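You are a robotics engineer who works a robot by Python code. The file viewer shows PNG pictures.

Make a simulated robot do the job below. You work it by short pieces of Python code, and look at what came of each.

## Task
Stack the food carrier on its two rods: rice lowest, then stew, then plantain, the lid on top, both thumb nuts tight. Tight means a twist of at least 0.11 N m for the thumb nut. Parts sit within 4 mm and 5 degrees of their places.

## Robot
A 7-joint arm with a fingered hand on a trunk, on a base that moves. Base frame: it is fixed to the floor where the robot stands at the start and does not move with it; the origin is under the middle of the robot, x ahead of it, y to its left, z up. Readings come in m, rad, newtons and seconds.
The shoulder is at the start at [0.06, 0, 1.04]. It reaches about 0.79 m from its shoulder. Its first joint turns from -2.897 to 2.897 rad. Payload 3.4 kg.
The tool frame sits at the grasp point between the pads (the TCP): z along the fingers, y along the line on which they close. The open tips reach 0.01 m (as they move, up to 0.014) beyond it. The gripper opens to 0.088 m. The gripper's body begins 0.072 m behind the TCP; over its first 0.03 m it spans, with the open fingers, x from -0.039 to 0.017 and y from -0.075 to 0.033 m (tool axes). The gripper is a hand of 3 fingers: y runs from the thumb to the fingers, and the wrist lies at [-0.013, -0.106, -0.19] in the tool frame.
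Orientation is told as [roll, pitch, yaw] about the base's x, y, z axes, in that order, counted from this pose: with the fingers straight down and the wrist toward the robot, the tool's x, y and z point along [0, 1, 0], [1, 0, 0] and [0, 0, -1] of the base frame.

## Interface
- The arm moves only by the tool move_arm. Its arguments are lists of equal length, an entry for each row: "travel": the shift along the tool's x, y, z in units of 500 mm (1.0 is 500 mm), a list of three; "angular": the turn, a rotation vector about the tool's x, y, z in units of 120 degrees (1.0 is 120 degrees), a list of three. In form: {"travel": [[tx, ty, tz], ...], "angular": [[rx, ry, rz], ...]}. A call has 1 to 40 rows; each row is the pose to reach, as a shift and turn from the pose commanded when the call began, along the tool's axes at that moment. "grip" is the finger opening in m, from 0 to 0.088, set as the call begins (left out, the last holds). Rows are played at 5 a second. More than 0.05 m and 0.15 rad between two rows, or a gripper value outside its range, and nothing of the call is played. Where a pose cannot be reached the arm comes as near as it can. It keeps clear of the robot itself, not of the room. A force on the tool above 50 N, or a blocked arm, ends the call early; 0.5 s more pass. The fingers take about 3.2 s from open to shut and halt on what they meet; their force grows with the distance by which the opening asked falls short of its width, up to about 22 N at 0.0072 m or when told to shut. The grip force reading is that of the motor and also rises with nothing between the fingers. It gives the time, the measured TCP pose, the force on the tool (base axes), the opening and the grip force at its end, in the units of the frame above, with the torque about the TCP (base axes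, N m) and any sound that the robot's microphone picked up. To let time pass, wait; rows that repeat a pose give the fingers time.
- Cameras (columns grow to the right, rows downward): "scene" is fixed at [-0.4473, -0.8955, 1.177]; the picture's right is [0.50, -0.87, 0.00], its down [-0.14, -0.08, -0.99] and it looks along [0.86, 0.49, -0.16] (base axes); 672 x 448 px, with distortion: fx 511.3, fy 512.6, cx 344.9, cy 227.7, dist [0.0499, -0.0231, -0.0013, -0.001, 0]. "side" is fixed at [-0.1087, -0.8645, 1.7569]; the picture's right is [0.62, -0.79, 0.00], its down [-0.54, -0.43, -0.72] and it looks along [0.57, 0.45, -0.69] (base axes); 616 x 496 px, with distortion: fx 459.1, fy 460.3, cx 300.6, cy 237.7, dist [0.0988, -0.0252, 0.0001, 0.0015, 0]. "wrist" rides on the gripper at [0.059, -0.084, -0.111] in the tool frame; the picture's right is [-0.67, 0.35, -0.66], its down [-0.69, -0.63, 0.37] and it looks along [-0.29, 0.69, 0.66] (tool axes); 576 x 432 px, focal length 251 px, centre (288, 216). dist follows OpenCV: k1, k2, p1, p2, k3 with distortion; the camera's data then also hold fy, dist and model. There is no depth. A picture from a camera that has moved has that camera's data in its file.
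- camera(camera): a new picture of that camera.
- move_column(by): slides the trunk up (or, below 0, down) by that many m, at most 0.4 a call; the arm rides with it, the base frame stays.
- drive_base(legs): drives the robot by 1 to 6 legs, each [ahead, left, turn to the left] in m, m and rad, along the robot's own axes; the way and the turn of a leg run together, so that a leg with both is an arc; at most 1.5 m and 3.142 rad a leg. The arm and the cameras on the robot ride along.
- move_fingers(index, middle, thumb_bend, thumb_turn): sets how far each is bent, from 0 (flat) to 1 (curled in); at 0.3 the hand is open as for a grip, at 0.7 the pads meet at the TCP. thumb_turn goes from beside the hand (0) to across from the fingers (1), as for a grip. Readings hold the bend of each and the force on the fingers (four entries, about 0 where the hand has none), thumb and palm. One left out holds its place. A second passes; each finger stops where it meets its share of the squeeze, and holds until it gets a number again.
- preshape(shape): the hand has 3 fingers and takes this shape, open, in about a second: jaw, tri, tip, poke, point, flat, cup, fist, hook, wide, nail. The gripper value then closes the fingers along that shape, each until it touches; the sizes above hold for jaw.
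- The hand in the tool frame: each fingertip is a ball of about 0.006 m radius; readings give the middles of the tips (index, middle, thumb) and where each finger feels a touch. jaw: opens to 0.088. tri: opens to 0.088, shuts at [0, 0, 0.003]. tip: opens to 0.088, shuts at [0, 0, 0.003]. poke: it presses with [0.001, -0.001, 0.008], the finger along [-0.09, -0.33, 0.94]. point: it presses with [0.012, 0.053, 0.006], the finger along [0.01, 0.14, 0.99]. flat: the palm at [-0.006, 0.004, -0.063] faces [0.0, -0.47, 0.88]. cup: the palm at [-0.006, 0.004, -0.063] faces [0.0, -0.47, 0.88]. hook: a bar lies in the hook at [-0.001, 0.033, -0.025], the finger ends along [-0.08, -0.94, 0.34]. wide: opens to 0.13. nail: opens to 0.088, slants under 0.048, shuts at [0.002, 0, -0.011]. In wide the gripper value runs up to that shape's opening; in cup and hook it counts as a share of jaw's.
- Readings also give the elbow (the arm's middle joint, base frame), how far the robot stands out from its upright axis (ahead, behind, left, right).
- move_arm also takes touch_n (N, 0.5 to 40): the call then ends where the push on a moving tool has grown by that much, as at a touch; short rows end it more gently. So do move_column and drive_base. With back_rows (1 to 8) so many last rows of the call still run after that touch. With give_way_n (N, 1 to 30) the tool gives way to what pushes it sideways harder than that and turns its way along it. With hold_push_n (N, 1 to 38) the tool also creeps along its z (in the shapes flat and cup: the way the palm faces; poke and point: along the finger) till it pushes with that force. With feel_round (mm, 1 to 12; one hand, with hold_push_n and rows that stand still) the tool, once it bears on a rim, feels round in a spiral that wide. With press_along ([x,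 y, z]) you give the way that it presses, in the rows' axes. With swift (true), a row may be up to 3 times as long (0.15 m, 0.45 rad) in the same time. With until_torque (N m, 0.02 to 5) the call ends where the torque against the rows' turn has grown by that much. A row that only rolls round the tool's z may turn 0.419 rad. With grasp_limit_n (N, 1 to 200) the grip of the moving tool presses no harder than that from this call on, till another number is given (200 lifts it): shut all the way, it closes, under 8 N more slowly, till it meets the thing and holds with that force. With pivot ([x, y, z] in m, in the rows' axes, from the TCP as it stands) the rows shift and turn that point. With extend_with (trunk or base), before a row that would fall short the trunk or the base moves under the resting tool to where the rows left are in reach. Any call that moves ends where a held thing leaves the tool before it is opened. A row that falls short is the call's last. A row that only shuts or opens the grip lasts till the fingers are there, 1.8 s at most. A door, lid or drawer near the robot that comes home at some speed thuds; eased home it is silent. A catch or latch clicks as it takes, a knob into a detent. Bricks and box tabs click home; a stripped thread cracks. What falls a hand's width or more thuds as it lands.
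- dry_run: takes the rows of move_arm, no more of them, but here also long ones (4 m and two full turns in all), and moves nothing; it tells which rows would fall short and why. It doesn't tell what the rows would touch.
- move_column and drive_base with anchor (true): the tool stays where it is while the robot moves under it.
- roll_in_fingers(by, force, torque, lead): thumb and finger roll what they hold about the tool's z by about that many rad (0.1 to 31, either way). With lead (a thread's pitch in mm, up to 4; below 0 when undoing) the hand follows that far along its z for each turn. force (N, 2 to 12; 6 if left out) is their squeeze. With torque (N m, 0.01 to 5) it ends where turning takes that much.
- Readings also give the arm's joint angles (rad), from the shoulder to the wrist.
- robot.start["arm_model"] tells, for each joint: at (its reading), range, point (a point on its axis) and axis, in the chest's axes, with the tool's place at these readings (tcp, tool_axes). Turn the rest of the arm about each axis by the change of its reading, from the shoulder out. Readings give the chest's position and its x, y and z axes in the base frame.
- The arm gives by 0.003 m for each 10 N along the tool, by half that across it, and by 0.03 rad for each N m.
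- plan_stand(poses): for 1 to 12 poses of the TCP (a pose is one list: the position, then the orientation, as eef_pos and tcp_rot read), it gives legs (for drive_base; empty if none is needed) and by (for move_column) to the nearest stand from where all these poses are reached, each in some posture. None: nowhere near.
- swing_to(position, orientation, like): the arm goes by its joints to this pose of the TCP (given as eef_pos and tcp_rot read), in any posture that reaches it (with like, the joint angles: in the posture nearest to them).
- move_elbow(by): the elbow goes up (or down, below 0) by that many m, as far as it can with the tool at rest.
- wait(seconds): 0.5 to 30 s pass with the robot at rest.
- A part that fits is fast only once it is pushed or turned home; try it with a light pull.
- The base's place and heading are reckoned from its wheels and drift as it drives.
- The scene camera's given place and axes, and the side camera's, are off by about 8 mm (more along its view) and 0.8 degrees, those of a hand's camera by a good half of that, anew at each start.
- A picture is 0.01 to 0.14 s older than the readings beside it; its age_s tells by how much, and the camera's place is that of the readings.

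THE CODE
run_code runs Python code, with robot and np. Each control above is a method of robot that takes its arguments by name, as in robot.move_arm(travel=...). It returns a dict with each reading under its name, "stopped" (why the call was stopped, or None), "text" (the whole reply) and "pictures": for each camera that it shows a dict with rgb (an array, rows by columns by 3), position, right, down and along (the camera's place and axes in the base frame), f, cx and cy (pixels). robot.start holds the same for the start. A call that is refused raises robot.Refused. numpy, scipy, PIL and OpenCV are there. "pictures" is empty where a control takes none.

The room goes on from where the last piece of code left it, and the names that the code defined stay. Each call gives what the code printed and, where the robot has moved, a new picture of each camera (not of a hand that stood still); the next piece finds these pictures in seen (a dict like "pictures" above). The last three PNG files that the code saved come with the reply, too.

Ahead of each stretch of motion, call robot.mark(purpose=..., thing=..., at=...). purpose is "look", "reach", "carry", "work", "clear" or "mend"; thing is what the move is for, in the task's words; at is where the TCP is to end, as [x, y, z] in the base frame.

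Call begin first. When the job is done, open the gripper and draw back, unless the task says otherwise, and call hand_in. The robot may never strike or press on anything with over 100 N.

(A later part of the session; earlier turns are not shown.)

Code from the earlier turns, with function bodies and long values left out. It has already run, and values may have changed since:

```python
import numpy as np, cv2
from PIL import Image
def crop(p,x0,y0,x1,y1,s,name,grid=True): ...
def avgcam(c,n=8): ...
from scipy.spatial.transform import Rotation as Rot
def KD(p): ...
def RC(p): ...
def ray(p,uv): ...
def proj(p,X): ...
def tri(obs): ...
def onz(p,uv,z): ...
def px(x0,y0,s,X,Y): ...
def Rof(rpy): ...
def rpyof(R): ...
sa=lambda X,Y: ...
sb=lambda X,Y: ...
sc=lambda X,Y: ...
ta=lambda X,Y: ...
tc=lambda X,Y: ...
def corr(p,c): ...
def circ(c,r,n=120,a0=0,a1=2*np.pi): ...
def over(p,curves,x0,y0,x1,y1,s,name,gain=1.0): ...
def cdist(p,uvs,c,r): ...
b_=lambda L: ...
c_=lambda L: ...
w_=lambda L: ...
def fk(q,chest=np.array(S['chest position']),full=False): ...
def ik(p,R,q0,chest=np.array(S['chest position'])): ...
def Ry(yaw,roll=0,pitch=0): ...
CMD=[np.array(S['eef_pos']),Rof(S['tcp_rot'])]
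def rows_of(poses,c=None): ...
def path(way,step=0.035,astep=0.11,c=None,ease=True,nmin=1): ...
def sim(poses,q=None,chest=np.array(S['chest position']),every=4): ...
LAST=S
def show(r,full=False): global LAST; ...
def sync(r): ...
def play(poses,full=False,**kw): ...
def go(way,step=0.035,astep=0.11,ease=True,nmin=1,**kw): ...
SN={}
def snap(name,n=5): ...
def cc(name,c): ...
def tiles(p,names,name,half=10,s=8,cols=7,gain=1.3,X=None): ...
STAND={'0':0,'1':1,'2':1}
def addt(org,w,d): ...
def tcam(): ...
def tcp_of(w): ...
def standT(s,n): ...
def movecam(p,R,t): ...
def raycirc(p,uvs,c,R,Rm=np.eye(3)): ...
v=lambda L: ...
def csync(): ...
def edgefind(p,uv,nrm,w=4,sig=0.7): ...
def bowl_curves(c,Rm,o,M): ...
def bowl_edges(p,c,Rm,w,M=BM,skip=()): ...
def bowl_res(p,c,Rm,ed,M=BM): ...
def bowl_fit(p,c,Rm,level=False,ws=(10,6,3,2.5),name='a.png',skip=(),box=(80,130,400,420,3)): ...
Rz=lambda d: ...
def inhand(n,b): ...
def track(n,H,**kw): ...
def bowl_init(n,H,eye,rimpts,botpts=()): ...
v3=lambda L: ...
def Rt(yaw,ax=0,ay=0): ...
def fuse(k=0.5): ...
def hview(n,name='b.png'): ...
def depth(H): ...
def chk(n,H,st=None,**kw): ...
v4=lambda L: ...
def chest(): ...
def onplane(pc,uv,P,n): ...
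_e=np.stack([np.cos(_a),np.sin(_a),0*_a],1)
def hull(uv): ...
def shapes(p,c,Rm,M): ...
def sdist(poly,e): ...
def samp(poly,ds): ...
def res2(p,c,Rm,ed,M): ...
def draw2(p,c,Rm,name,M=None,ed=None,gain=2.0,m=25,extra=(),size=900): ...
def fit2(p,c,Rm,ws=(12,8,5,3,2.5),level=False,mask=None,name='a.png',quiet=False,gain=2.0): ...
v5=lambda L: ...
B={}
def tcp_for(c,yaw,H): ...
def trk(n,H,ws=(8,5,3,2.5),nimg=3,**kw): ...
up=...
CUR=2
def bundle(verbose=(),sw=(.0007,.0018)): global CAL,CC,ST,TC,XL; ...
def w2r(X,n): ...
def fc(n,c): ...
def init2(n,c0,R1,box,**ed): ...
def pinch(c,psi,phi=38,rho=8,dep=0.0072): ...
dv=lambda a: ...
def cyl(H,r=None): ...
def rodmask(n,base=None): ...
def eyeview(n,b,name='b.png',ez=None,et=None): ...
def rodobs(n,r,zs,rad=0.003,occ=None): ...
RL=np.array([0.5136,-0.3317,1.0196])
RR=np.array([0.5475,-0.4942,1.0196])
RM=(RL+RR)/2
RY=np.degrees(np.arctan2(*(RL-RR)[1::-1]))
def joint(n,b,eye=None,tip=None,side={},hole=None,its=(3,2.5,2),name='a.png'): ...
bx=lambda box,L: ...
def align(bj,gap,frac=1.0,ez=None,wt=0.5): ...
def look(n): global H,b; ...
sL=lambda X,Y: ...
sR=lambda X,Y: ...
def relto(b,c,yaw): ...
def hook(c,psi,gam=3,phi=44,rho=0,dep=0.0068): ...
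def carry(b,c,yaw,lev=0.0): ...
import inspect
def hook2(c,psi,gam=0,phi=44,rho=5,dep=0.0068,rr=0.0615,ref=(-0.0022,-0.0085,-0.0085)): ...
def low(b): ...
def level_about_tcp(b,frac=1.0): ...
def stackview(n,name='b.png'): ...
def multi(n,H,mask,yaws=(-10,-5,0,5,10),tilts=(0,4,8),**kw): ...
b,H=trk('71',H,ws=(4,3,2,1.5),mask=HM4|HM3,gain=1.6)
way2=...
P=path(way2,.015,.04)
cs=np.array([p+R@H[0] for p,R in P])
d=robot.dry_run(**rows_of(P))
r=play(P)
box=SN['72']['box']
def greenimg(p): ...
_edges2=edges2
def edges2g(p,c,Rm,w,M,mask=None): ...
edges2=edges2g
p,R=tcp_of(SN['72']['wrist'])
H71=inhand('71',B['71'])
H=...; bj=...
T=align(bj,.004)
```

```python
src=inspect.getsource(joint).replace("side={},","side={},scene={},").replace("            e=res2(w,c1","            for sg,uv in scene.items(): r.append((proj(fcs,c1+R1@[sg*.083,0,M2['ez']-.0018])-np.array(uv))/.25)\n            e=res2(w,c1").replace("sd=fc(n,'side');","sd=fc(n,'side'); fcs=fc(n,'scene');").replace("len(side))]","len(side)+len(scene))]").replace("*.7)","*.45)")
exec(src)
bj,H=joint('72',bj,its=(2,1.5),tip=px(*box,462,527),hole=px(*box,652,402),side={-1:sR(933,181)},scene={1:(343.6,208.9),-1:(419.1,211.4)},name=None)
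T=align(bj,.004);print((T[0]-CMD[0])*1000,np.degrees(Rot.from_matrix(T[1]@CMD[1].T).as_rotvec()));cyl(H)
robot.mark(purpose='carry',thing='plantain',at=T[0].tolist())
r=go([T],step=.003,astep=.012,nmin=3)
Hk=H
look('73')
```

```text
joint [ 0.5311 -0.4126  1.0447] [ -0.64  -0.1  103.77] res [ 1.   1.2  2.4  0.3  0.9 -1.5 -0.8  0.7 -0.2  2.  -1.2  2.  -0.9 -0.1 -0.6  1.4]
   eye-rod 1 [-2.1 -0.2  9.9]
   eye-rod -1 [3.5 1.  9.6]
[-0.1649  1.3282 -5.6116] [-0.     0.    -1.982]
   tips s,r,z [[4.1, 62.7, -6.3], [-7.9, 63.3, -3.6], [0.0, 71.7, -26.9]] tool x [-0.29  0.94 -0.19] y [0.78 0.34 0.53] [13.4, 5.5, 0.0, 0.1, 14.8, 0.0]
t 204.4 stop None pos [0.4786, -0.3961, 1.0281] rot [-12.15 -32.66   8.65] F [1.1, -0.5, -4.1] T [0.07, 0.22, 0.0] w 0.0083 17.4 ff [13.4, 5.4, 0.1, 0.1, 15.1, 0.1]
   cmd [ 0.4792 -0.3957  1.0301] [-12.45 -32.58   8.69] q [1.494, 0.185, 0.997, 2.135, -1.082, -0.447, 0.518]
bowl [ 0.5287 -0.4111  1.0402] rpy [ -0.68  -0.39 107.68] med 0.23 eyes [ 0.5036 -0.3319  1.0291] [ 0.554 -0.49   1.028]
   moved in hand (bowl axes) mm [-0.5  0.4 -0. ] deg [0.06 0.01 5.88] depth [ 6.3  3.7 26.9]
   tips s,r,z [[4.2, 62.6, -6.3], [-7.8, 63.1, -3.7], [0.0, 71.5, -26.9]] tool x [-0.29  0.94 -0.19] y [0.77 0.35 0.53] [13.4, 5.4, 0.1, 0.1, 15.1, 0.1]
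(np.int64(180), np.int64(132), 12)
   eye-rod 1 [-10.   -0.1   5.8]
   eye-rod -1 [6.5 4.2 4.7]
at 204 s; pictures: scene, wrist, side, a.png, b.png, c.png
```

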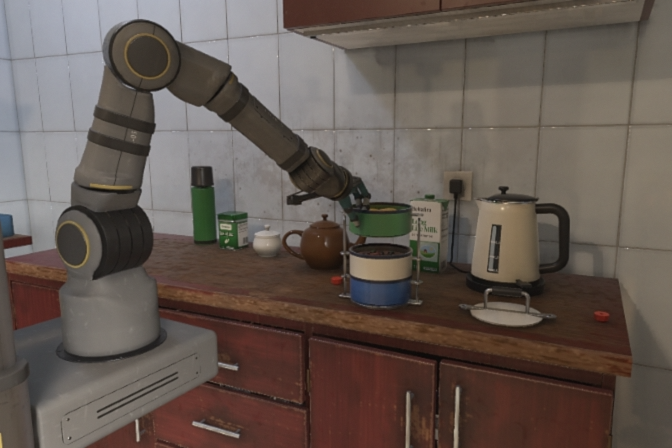

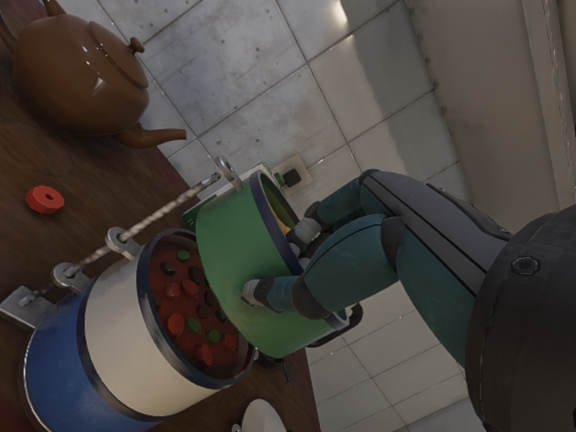

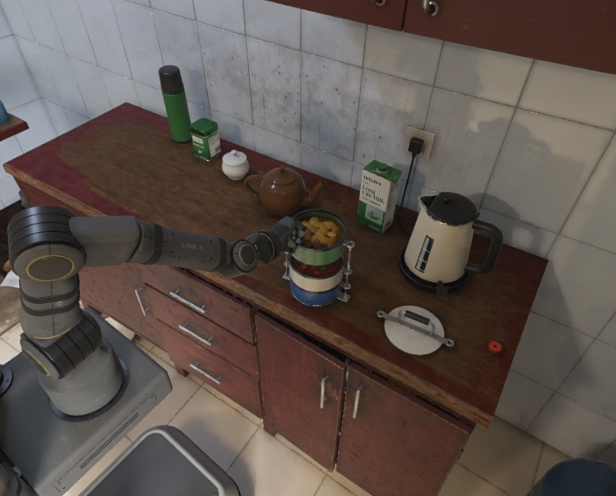

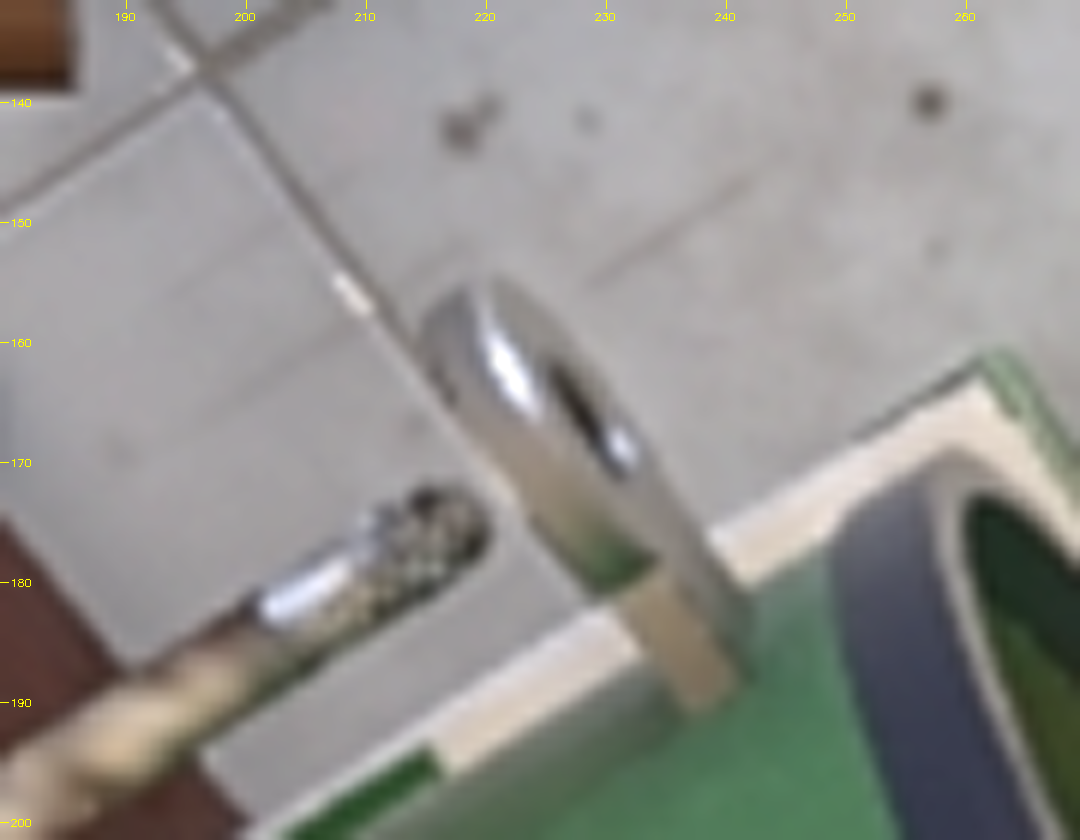

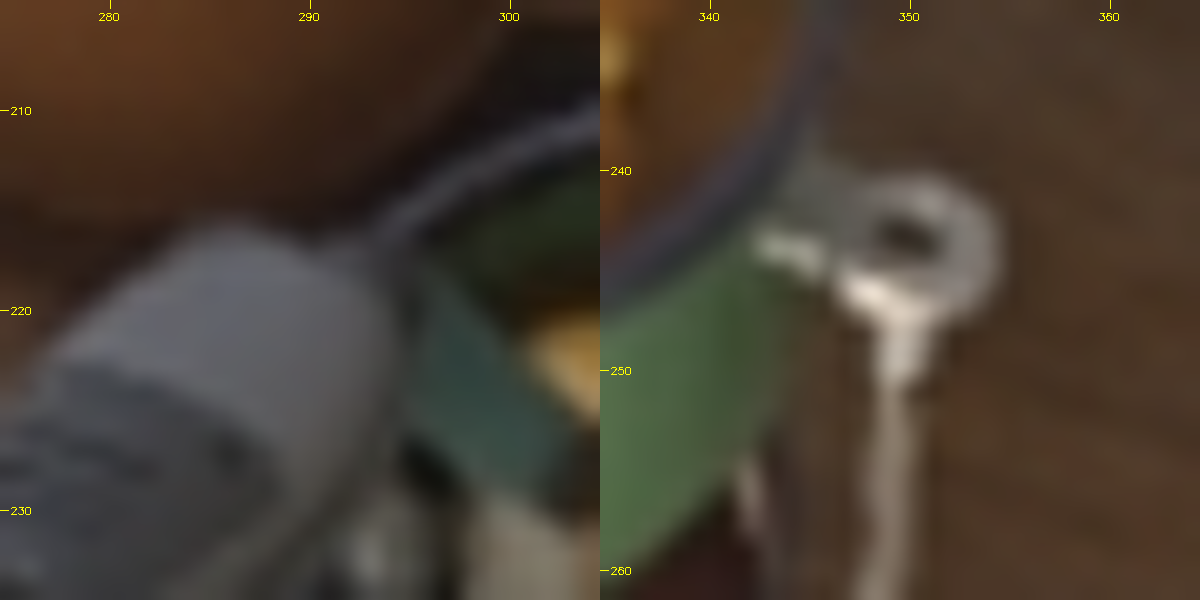

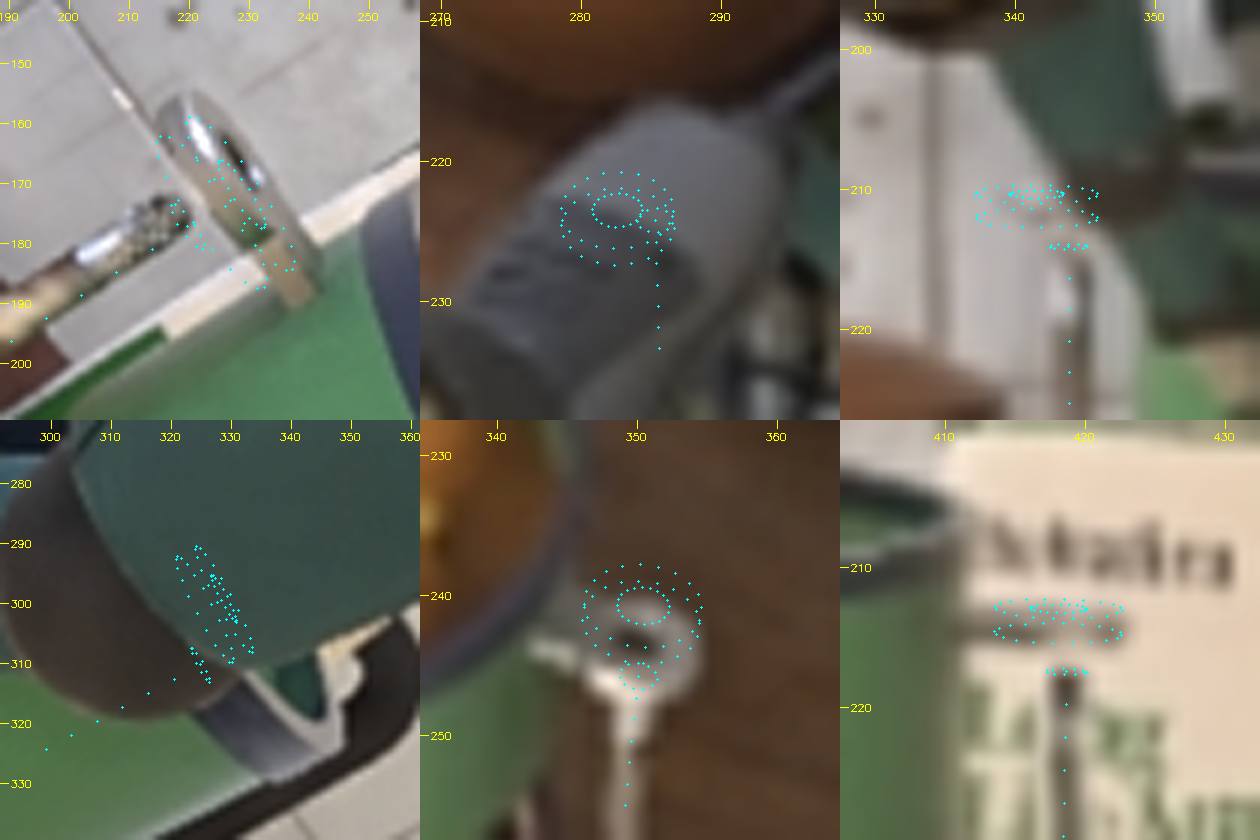

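```python
box=SN['73']['box'];p,R=tcp_of(SN['73']['wrist'])
eyp=[px(*box,*a) for a in [(421,330),(485,275),(450,422),(510,517),(560,312),(630,397)]]
bj,H=joint('73',(p+R@Hk[0],R@Hk[1]),its=(2,1.5),tip=px(*box,470,510),hole=px(*box,590,420),side={-1:sR(907,243)},scene={-1:(418.5,214.1)},eye=eyp,name=None)
eyeview('73',bj,'b.png')
T=align(bj,.002);print((T[0]-CMD[0])*1000,np.degrees(Rot.from_matrix(T[1]@CMD[1].T).as_rotvec()));cyl(H)
Image.fromarray(np.vstack([np.hstack([crop(np.clip(SN[n]['scene']['rgb']*1.3,0,255),x,202,x+22,224,18,None) for n in ('72','73','58')]) for x in (333,407)])).save('a.png')
```

```text
joint [ 0.5289 -0.4126  1.04  ] [ -0.64  -0.15 101.8 ] res [ 0.5  2.2  1.6 -0.5  0.5 -1.1 -0.5  0.9  0.2  1.5 -0.6  1.2 -0.9  0.9]
   eye-rod 1 [-1.5  0.4  5.3]
   eye-rod -1 [-1.5  0.4  4.8]
   eye-rod 1 [-1.5  0.4  5.3]
   eye-rod -1 [-1.5  0.4  4.8]
[ 1.5068 -0.3763 -2.8313] [ 0.      0.     -0.0137]
   tips s,r,z [[4.1, 62.1, -6.5], [-8.0, 62.7, -3.9], [0.0, 71.1, -27.1]] tool x [-0.29  0.94 -0.19] y [0.78 0.34 0.53] [13.4, 5.4, 0.1, 0.1, 15.1, 0.1]
at 204 s; pictures: b.png, a.png
```

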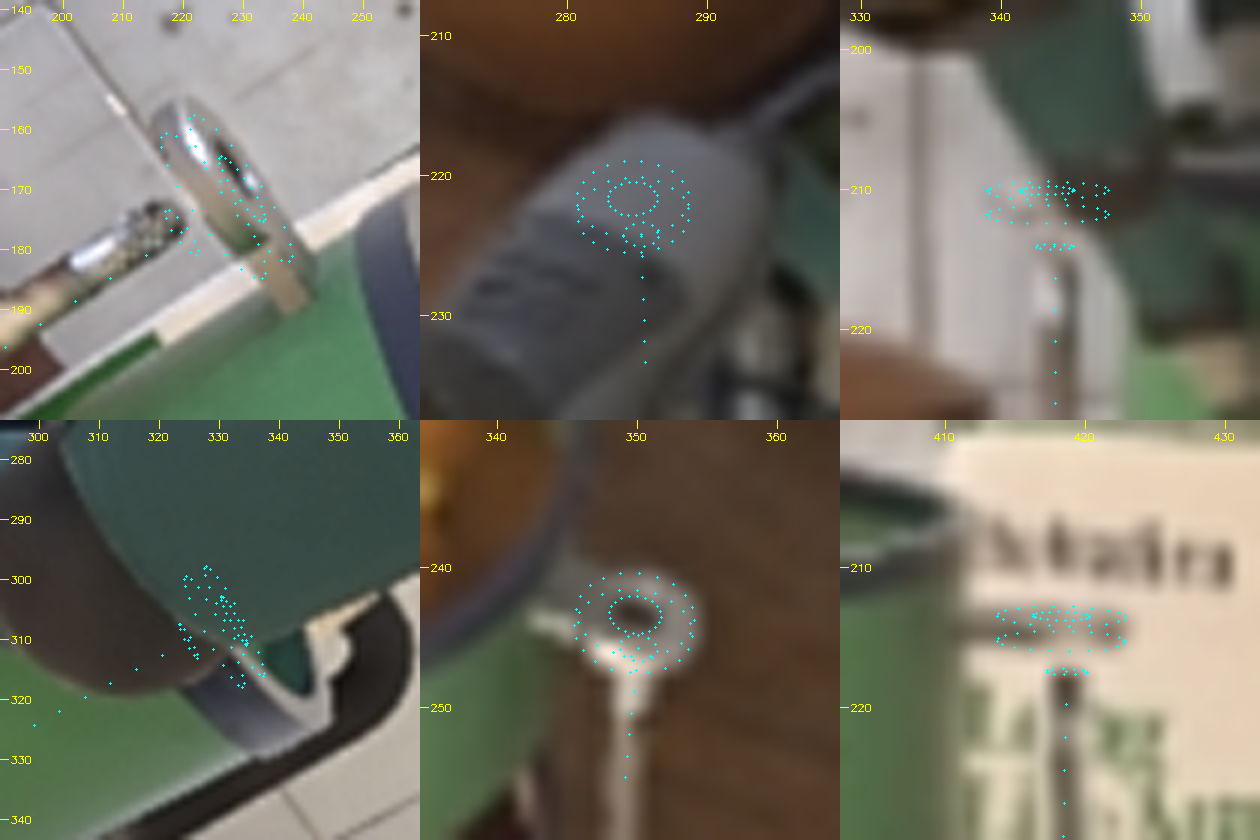

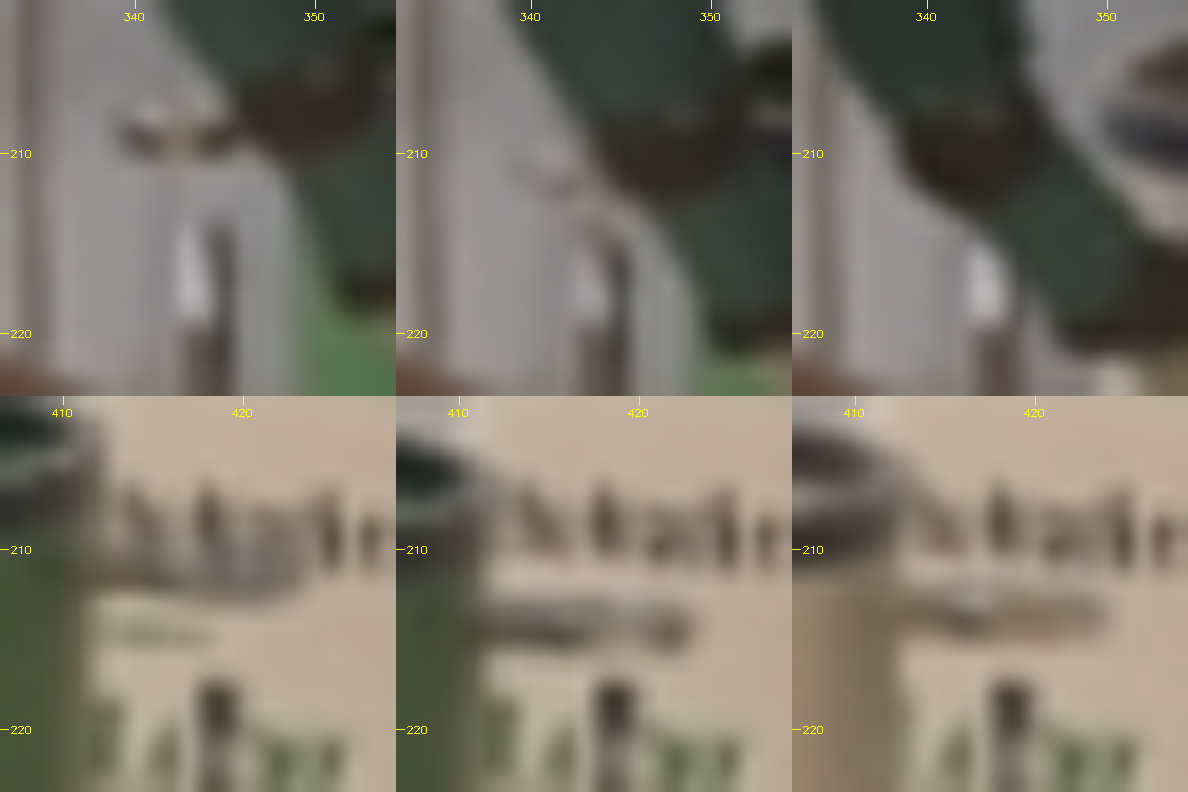

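```python
P=path([T],.002,nmin=2)+[up(T,-.0015*k) for k in (1,2,3,4)]+[up(T,-.006-.0025*k) for k in (1,2,3,4)]
robot.mark(purpose='carry',thing='plantain',at=P[-1][0].tolist())
r=play(P,touch_n=2.5)
Hk=H
look('74')
```

```text
t 207.2 stop None pos [0.4815, -0.3963, 1.0112] rot [-12.15 -32.66   8.65] F [-1.2, 0.1, -4.0] T [0.07, 0.22, 0.0] w 0.0083 17.0 ff [13.2, 5.4, 0.0, 0.0, 15.0, 0.0]
   cmd [ 0.4807 -0.3961  1.0113] [-12.45 -32.58   8.68] q [1.44, 0.251, 0.953, 2.145, -0.977, -0.447, 0.365]
bowl [ 0.5292 -0.4126  1.0223] rpy [ -0.58  -0.56 101.8 ] med 0.17 eyes [ 0.5124 -0.3312  1.0115] [ 0.5463 -0.4937  1.0098]
   moved in hand (bowl axes) mm [-0.1  0.  -0.2] deg [ 0.07 -0.23 -0.05] depth [ 6.4  3.8 27. ]
   tips s,r,z [[4.2, 62.1, -6.4], [-7.9, 62.7, -3.8], [0.0, 71.1, -27.0]] tool x [-0.29  0.94 -0.19] y [0.77 0.35 0.53] [13.2, 5.4, 0.0, 0.0, 15.0, 0.0]
(np.int64(200), np.int64(116), 12)
   eye-rod 1 [ -1.2   0.6 -11.9]
   eye-rod -1 [ -1.2   0.6 -13.5]
at 207 s; pictures: scene, wrist, side, a.png, b.png, c.png
```

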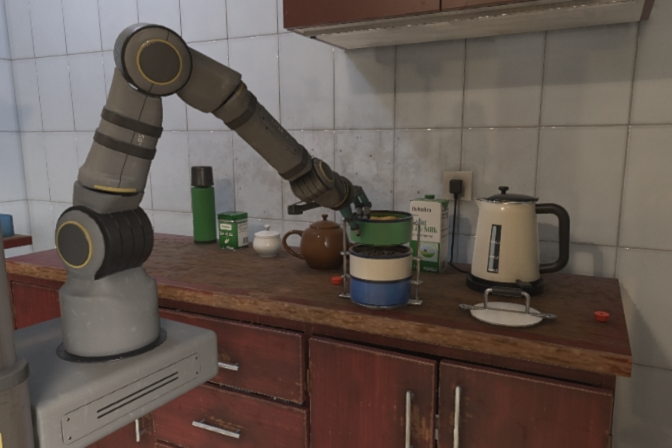

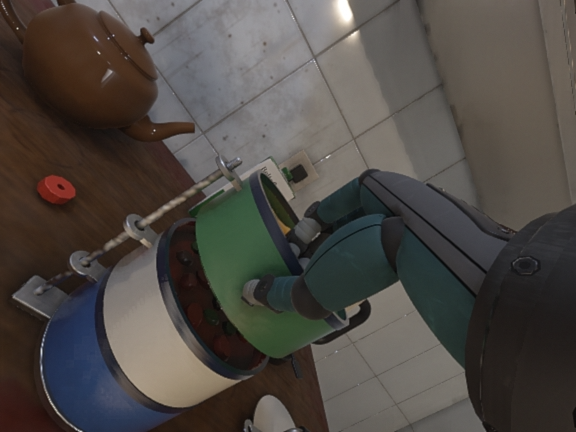

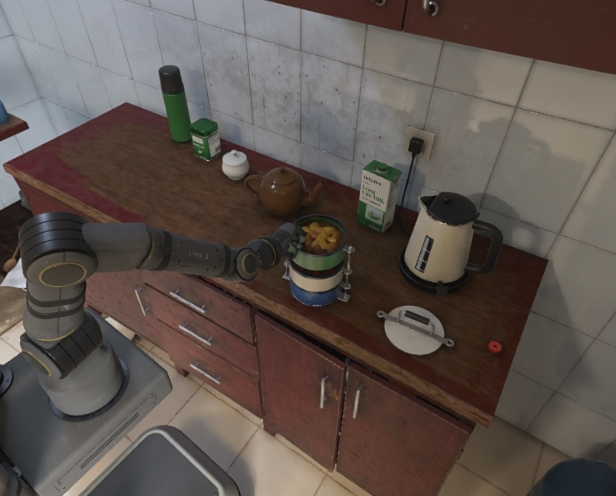

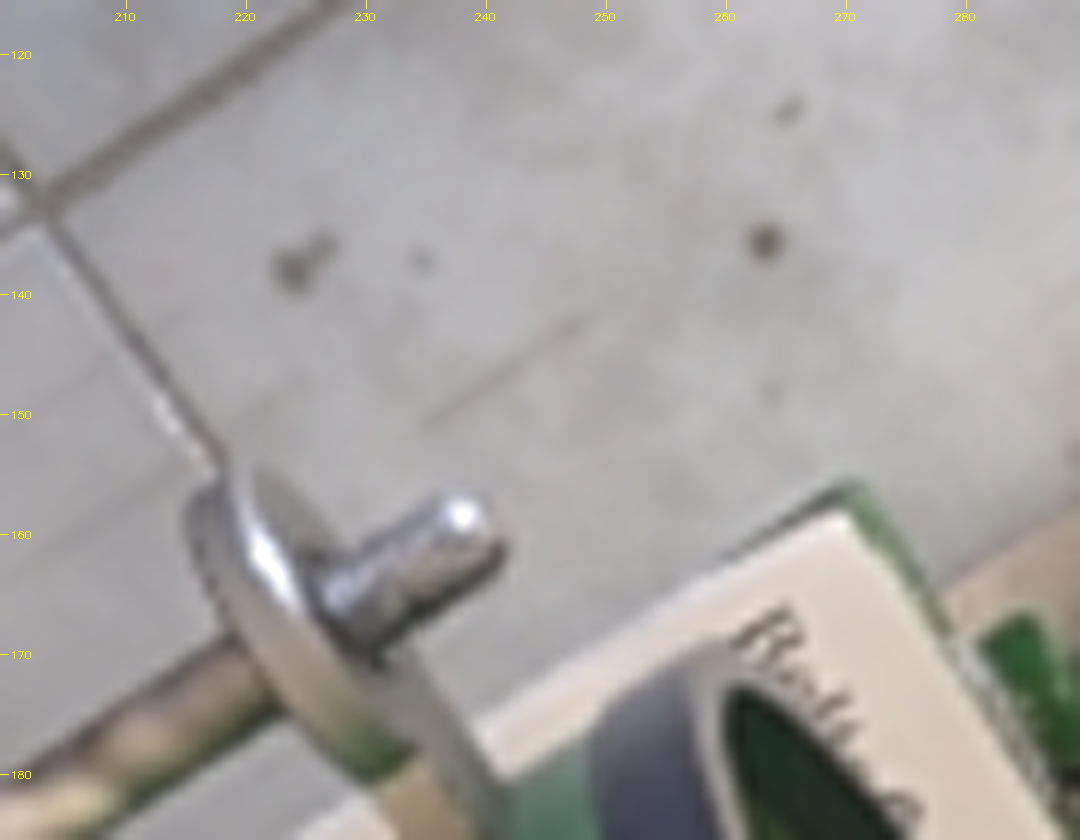

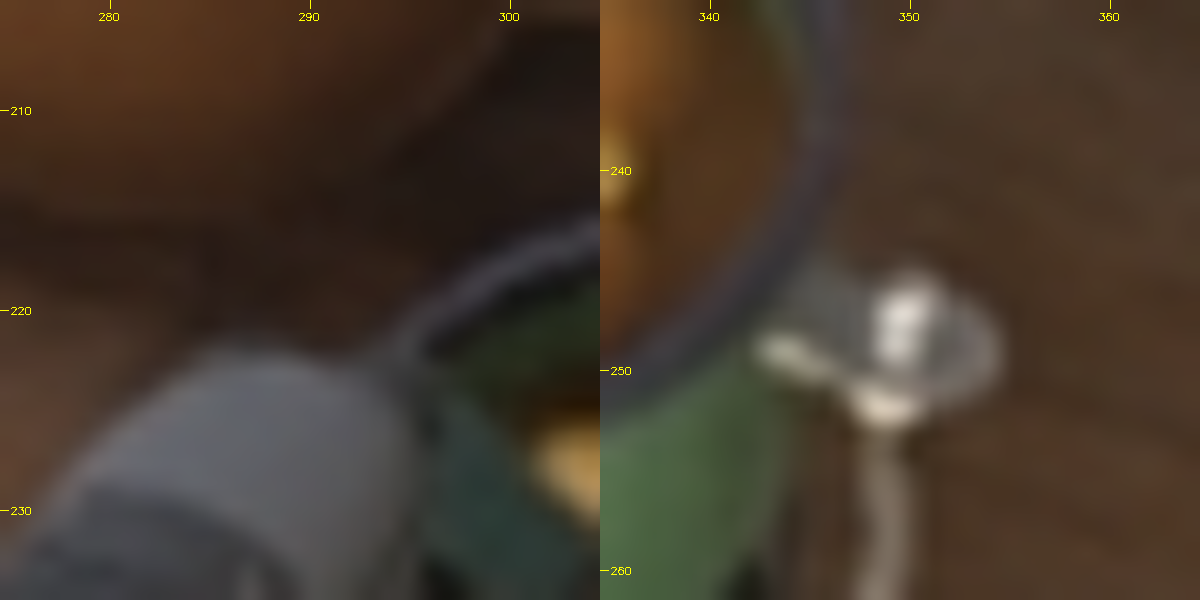

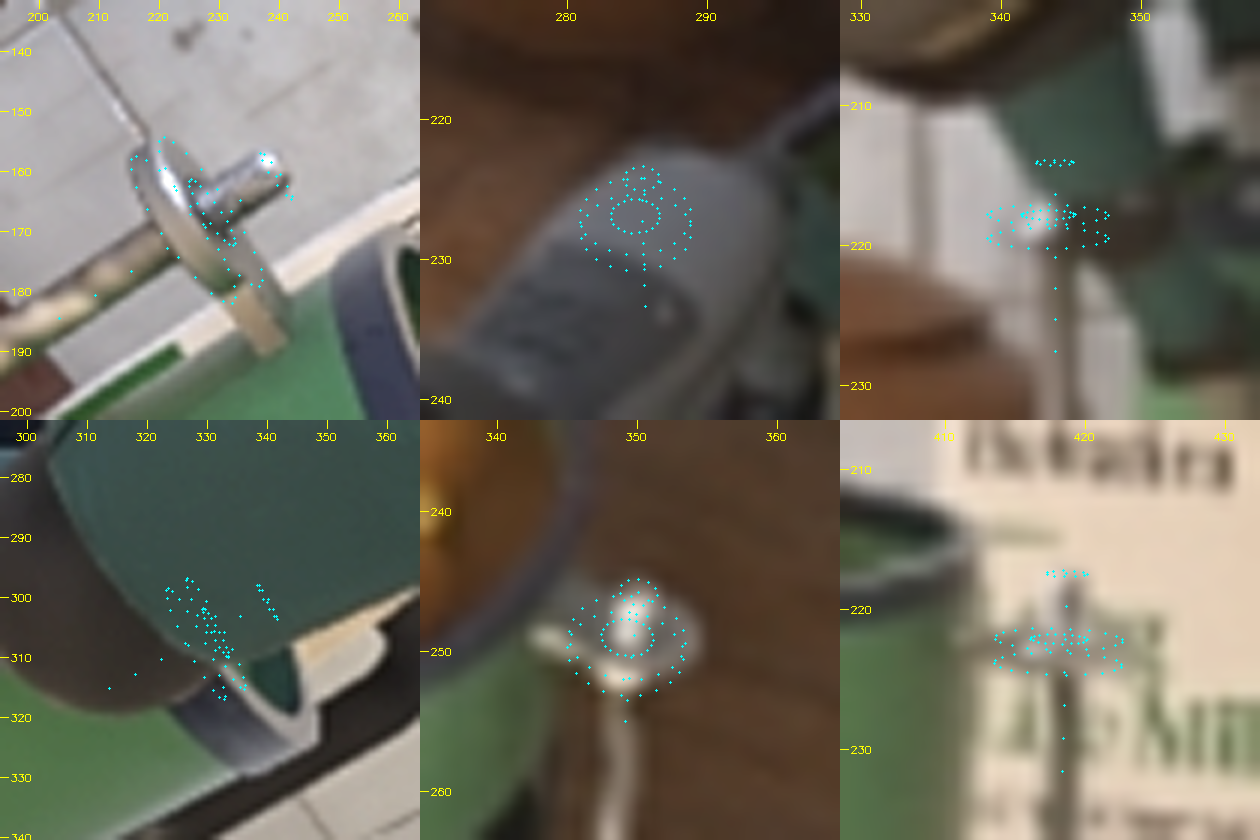

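```python
dz=b[0][2]-0.9965
T1=up(CMD,-(dz-.007));T1=(T1[0]+[-.0004,0,0],T1[1])
P=path([T1],.004)+[up(T1,-.0015*k) for k in range(1,6)]
robot.mark(purpose='carry',thing='plantain',at=P[-1][0].tolist())
r=play(P,touch_n=3.0);print(r.get('sound'))
snap('75',5);STAND['75']=CUR
b,H=trk('75',Hk,ws=(3,2,1.5),mask=rodmask('75'),gain=1.6);cyl(H)
stackview('75')
```

```text
t 210.3 stop stopped in row 12: the force on the tool changed by as much as was asked; the commanded pose now lies on the row's line, as far along as the tool got pos [0.4796, -0.3964, 0.9869] rot [-12.15 -32.66   8.54] F [-1.9, -1.1, -1.0] T [0.01, 0.18, -0.08] w 0.0072 14.7 ff [16.1, 0.0, 0.1, 0.0, 12.9, 0.1]
   cmd [ 0.4796 -0.3964  0.9869] [-12.15 -32.66   8.54] q [1.375, 0.318, 0.888, 2.166, -0.862, -0.475, 0.197]
None
bowl [ 0.5307 -0.413   0.9973] rpy [ -0.02  -0.21 102.21] med 0.2 eyes [ 0.5131 -0.3318  0.986 ] [ 0.5482 -0.494   0.9854]
    a.png box 169 130 3
   moved in hand (bowl axes) mm [-0.4 -2.  -0.8] deg [0.66 0.14 0.52] depth [ 6.6  4.4 26.7]
   tips s,r,z [[5.9, 62.5, -6.6], [-6.8, 56.7, -4.4], [0.0, 71.3, -26.7]] tool x [-0.28  0.94 -0.18] y [0.77 0.33 0.54] [16.1, 0.0, 0.1, 0.0, 12.9, 0.1]
at 210 s; pictures: scene, wrist, side, a.png, b.png
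```

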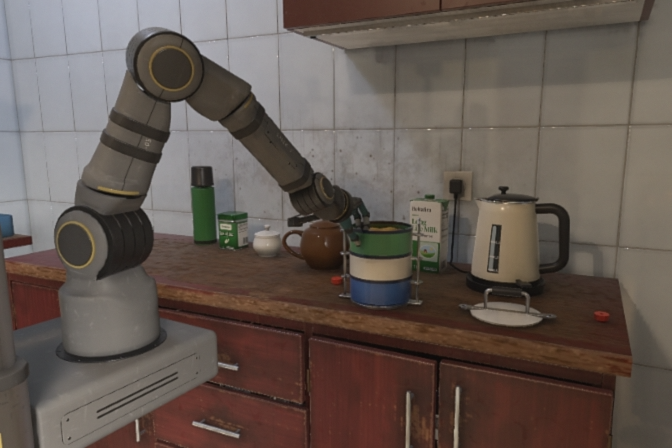

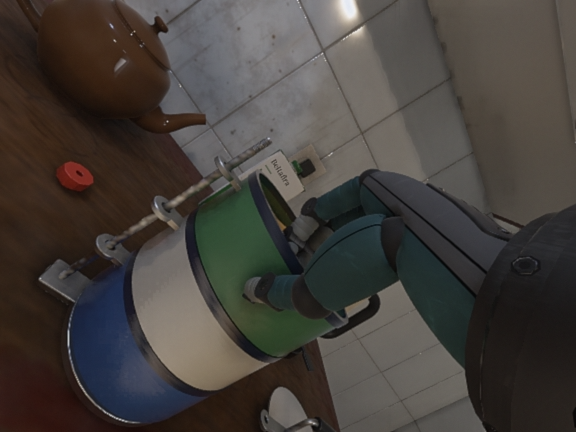

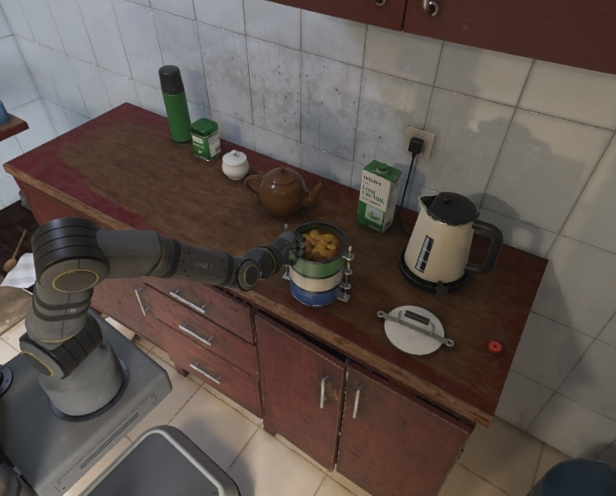

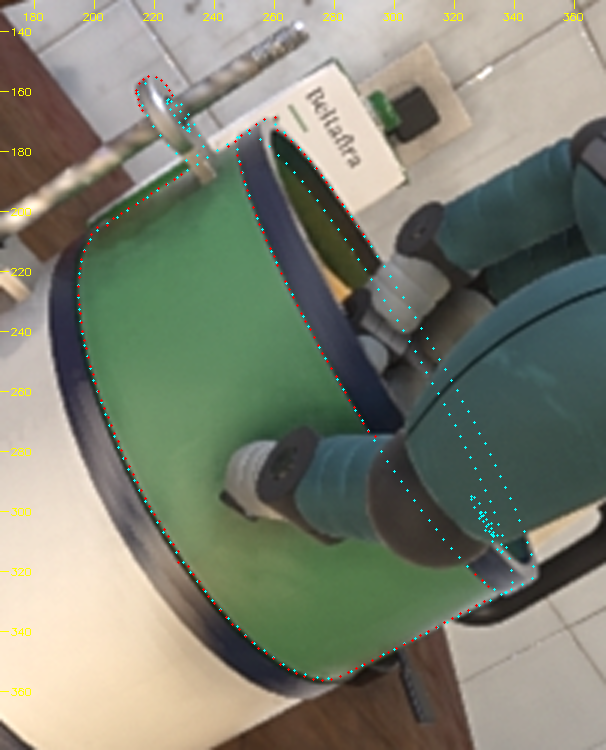

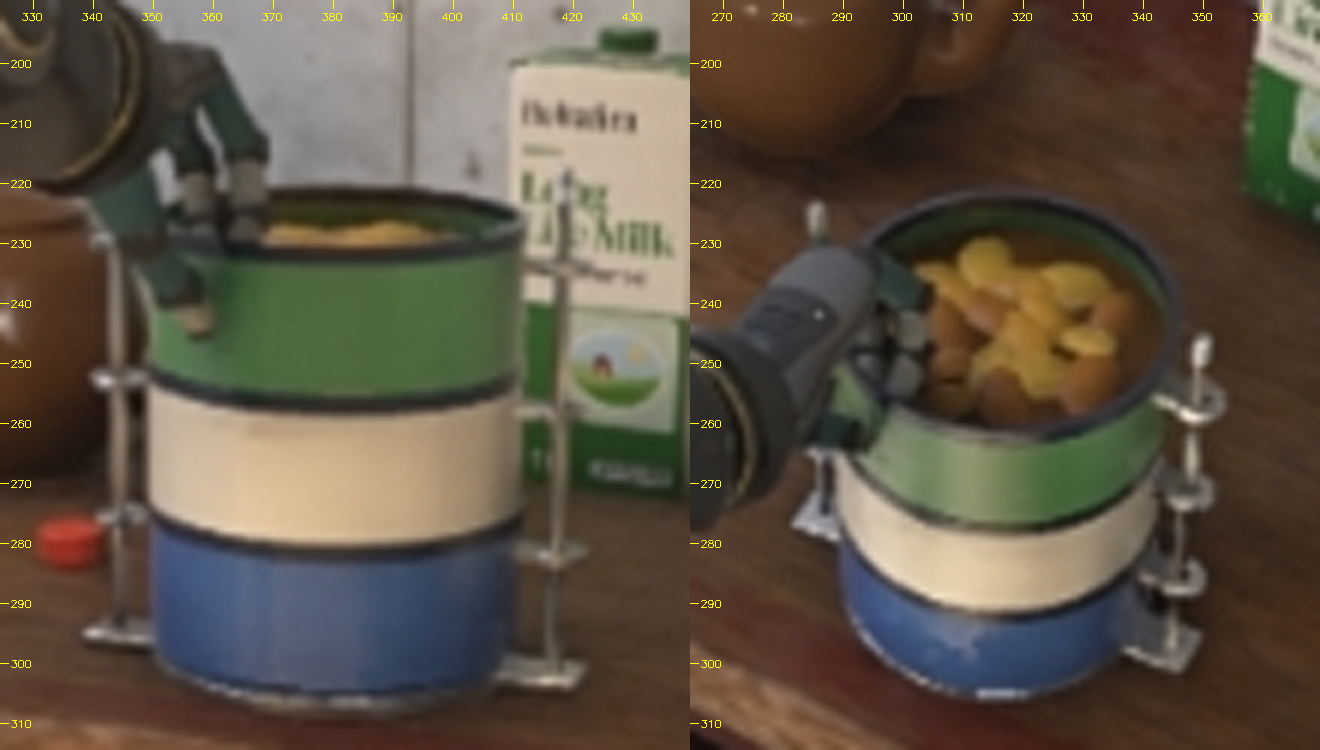

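```python
edges2=_edges2
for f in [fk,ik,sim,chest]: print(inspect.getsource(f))
am=robot.start['arm_model'];print(am['at'],am['range'],am['point'])
print(LAST['text'])
rp=lambda p,R:list(map(float,p))+list(map(float,rpyof(R)))
poses=[rp([0.569,-0.674,0.882],Rt(9.4)),rp([RM[0],RM[1],1.075],Rt(11.8)),rp([0.595,-0.26,0.843],Rt(20)),rp([0.635,-0.84,0.843],Rt(-25)),rp([RL[0],RL[1],1.05],Rt(12)),rp([RR[0],RR[1],1.05],Rt(0))]
print(robot.plan_stand(poses=poses)['text'])
```

```text
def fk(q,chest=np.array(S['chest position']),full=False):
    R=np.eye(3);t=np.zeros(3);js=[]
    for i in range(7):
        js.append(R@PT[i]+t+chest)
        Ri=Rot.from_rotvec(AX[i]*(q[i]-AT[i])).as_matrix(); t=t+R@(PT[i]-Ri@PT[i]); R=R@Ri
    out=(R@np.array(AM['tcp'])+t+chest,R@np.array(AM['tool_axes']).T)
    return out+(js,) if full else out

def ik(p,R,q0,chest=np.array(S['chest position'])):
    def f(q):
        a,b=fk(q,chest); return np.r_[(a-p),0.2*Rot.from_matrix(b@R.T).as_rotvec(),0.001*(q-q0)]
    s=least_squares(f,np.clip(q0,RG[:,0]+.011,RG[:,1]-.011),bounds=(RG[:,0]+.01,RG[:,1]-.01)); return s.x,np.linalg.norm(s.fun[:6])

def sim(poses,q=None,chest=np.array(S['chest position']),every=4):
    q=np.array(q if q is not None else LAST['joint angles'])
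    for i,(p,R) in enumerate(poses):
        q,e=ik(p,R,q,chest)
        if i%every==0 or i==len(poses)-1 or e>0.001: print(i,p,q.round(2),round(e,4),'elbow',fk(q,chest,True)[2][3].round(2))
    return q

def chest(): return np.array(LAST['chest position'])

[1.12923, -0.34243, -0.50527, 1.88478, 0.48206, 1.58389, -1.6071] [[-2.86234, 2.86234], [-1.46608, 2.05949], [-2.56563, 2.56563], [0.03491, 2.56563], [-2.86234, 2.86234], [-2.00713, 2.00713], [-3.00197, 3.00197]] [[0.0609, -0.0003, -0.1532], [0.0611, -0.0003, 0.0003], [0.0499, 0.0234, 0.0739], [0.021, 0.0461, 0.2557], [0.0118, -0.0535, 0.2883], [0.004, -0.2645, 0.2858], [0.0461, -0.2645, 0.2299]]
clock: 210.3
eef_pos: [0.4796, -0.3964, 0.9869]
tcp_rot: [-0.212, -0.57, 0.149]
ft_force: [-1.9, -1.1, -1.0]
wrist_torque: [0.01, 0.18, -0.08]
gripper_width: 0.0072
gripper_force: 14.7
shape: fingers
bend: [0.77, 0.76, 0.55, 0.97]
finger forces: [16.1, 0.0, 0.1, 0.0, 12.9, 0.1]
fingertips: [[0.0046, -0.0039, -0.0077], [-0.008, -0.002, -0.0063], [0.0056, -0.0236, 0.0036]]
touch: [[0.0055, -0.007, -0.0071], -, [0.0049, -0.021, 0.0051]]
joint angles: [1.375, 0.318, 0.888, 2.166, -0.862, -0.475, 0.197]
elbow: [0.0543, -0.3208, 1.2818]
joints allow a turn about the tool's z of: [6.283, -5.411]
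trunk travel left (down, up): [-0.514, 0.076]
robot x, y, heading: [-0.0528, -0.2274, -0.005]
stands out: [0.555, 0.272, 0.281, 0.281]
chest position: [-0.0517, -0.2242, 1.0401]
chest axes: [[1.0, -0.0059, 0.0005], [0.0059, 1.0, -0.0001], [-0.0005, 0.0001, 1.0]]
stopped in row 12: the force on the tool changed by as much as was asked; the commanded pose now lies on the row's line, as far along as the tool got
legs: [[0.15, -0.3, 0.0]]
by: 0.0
at 210 s; pictures: scene, wrist, side
```

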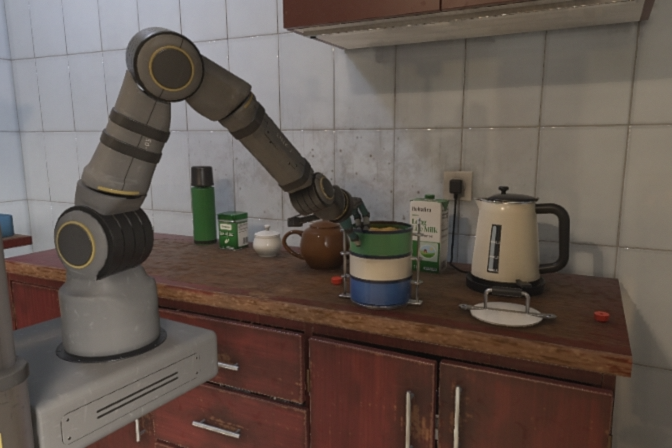

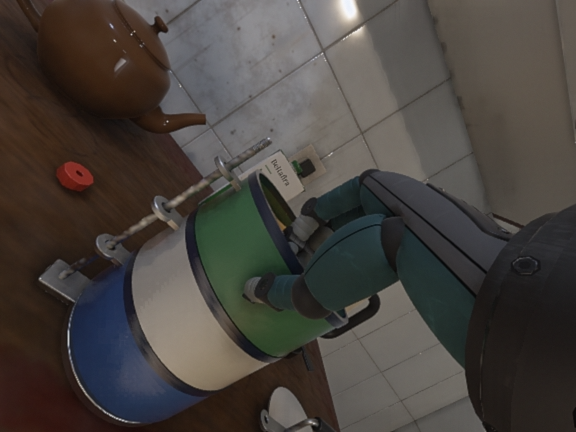

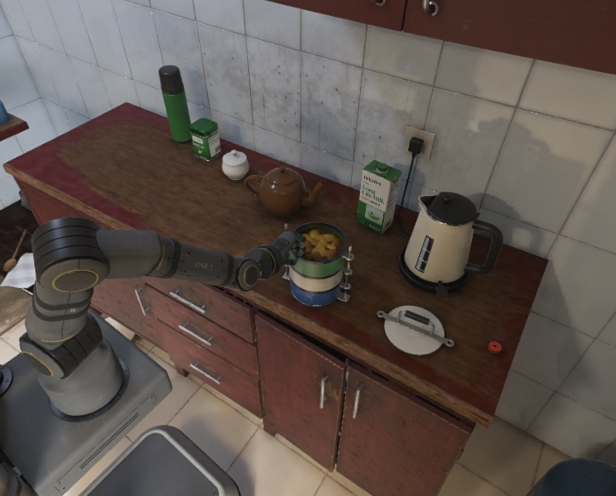

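```python
TG={'lid':([0.569,-0.674,0.882],Rt(9.4)),'lid up':([RM[0],RM[1],1.085],Rt(11.8)),'nut1':([0.595,-0.26,0.841],Rt(12)),'rodL':([RL[0],RL[1],1.03],Rt(12)),'nut2':([0.635,-0.84,0.841],Rt(-28)),'rodR':([RR[0],RR[1],1.03],Rt(0))}
for bxy in [(0.06,-0.47),(0.06,-0.5),(0.075,-0.49),(0.07,-0.52)]:
    print(bxy); q=np.array(LAST['joint angles'])
    for k,(p,R) in TG.items():
        ch=np.array([bxy[0]+.001,bxy[1]+.003,1.04]);q,e=ik(np.array(p),R,q,ch);js=fk(q,ch,True)[2];print('  ',k,q.round(2),round(e,4),'elbow',js[3].round(2),'j6',js[5].round(2))
```

```text
(0.06, -0.47)
   lid [ 0.6   0.52 -0.    1.76 -2.23 -0.56  1.65] 0.0 elbow [ 0.25 -0.56  1.25] j6 [ 0.47 -0.7   1.07]
   lid up [ 0.54 -0.17  0.55  1.91 -2.85 -0.75  2.81] 0.0 elbow [ 0.12 -0.44  1.3 ] j6 [ 0.43 -0.45  1.27]
   nut1 [ 0.12  0.72  0.68  1.8  -1.53  0.47  1.41] 0.0001 elbow [ 0.32 -0.47  1.22] j6 [ 0.49 -0.29  1.03]
   rodL [-0.07 -0.11  0.25  2.06 -0.09  0.55  0.18] 0.0 elbow [ 0.13 -0.46  1.3 ] j6 [ 0.41 -0.37  1.22]
   nut2 [ 0.77  1.04  0.18  1.03 -0.02  0.45 -0.23] 0.0 elbow [ 0.3  -0.63  1.14] j6 [ 0.54 -0.8   1.03]
   rodR [ 0.52 -0.06  0.39  2.    0.19  0.56 -0.25] 0.0 elbow [ 0.14 -0.46  1.3 ] j6 [ 0.44 -0.51  1.22]
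(0.06, -0.5)
   lid [ 0.57  0.47  0.03  1.84 -2.21 -0.49  1.67] 0.0 elbow [ 0.25 -0.58  1.26] j6 [ 0.47 -0.7   1.07]
   lid up [ 0.71 -0.19  0.78  1.9  -2.85 -0.75  2.89] 0.0 elbow [ 0.12 -0.46  1.3 ] j6 [ 0.43 -0.45  1.27]
   nut1 [ 0.1   0.8   0.77  1.73 -1.56  0.57  1.42] 0.0 elbow [ 0.33 -0.49  1.2 ] j6 [ 0.49 -0.29  1.03]
   rodL [ 1.    0.8   1.87  2.01 -1.32  1.09  1.05] 0.0 elbow [ 0.25 -0.63  1.23] j6 [ 0.41 -0.37  1.22]
   nut2 [ 1.25  1.39  1.29  1.18 -1.6   0.8   0.52] 0.0 elbow [ 0.23 -0.73  1.08] j6 [ 0.54 -0.8   1.03]
   rodR [ 1.36  1.02  1.92  2.01 -1.4   1.16  0.86] 0.0 elbow [ 0.2  -0.7   1.19] j6 [ 0.44 -0.51  1.22]
(0.075, -0.49)
   lid [ 0.64  0.45  0.07  1.87 -2.21 -0.5   1.63] 0.0 elbow [ 0.25 -0.57  1.26] j6 [ 0.47 -0.7   1.07]
   lid up [ 0.7  -0.27  0.72  1.96 -2.75 -0.77  2.79] 0.0 elbow [ 0.12 -0.44  1.3 ] j6 [ 0.43 -0.45  1.27]
   nut1 [ 0.09  0.72  0.71  1.82 -1.56  0.51  1.49] 0.0 elbow [ 0.33 -0.48  1.22] j6 [ 0.49 -0.29  1.03]
   rodL [ 1.07  0.84  1.94  2.08 -1.33  1.12  1.06] 0.0 elbow [ 0.25 -0.64  1.22] j6 [ 0.41 -0.37  1.22]
   nut2 [ 1.31  1.41  1.33  1.22 -1.63  0.81  0.5 ] 0.0 elbow [ 0.23 -0.73  1.07] j6 [ 0.54 -0.8   1.03]
   rodR [ 1.42  1.07  1.97  2.07 -1.41  1.19  0.85] 0.0 elbow [ 0.2  -0.7   1.18] j6 [ 0.44 -0.51  1.22]
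(0.07, -0.52)
   lid [ 0.58  0.42  0.09  1.93 -2.2  -0.44  1.66] 0.0001 elbow [ 0.25 -0.59  1.26] j6 [ 0.47 -0.7   1.07]
   lid up [ 0.71 -0.24  0.82  1.92 -2.84 -0.75  2.93] 0.0 elbow [ 0.12 -0.47  1.3 ] j6 [ 0.43 -0.45  1.27]
   nut1 [-1.06  0.75 -0.64  1.72 -2.46 -0.21  2.99] 0.0001 elbow [ 0.25 -0.36  1.21] j6 [ 0.49 -0.29  1.03]
   rodL [-2.02  0.57 -1.83  2.01 -2.38 -0.71  2.82] 0.0 elbow [ 0.1  -0.38  1.26] j6 [ 0.41 -0.37  1.22]
   nut2 [-0.04  1.25 -1.15  1.32 -1.46 -0.81  2.2 ] 0.0 elbow [ 0.38 -0.54  1.11] j6 [ 0.54 -0.8   1.03]
   rodR [-1.31  1.21 -2.    2.05 -1.6  -1.33  2.26] 0.0 elbow [ 0.22 -0.3   1.15] j6 [ 0.44 -0.51  1.22]
at 210 s; pictures: none, as the robot has not moved
```

```python
ch=np.array([0.061,-0.477,1.04])
A=lambda k,h:(np.array(TG[k][0])+[0,0,h],TG[k][1])
seq=[('lid',[A('lid',0)]),('lidup',[A('lid',.18),A('lid up',.01),A('lid up',-.02)]),('nut1',[A('lid up',.02),A('nut1',.24),A('nut1',0)]),('rodL',[A('nut1',.2),A('rodL',.03),A('rodL',0)]),('nut2',[A('rodL',.07),A('rodR',.07),A('nut2',.08),A('nut2',0)]),('rodR',[A('nut2',.08),A('rodR',.04),A('rodR',0)])]
def segd(a,b,c,d):
    s=np.linspace(0,1,40)[:,None]; return cdist(a+(b-a)*s,c+(d-c)*np.linspace(0,1,120)[:,None]).min()
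def vis(q):
    js=fk(q,ch,True)[2]; o=[]
    for cam in ('side','scene'):
        for rr in (RL,RR): o.append(min(segd(js[1],js[3],CC[cam]['position'],rr),segd(js[3],js[5],CC[cam]['position'],rr)))
    return np.round(o,2)
st=(np.array([0.575,-0.66,1.07]),Rt(9.4))
for q0 in [(1.3,0.3,0.8,2,-.6,.6,.3),(0.5,0.1,0,2,0,.6,0),(-0.6,0.5,-1,2,1,.7,-.7),(2.4,-0.5,2,2,1,.7,-.7),(2.4,-.5,2,2,-1.7,-.7,1.7)]:
    q,e=ik(*st,np.array(q0),ch);print('start',q.round(2),round(e,4));c0=st;tot=0
    for k,way in seq:
        em=0;dm=0;m6=9
        for p,R in path(way,.03,.1,c=c0,ease=False):
            q1,e=ik(p,R,q,ch);em=max(em,e);dm=max(dm,np.abs(q1-q).max());tot+=np.abs(q1-q).sum();q=q1;m6=min(m6,abs(q[5]))
        c0=way[-1];print('   ',k,q.round(2),'err',round(em,4),'maxstep',round(dm,2),'min|q6|',round(m6,2),'vis',vis(q))
    print('   total',round(tot,1))
```

```text
start [ 1.5   0.6   1.36  1.5  -0.35  0.9  -0.39] 0.0
Traceback (most recent call last):
  File "code119", line 18, in <module>
    c0=way[-1];print('   ',k,q.round(2),'err',round(em,4),'maxstep',round(dm,2),'min|q6|',round(m6,2),'vis',vis(q))
                                                                                                            ~~~^^^
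  File "code119", line 9, in vis
    for rr in (RL,RR): o.append(min(segd(js[1],js[3],CC[cam]['position'],rr),segd(js[3],js[5],CC[cam]['position'],rr)))
                                    ~~~~^^^^^^^^^^^^^^^^^^^^^^^^^^^^^^^^^^^^
  File "code119", line 5, in segd
    s=np.linspace(0,1,40)[:,None]; return cdist(a+(b-a)*s,c+(d-c)*np.linspace(0,1,120)[:,None]).min()
                                          ~~~~~^^^^^^^^^^^^^^^^^^^^^^^^^^^^^^^^^^^^^^^^^^^^^^^^
TypeError: cdist() missing 2 required positional arguments: 'c' and 'r'
at 210 s; pictures: none, as the robot has not moved
```

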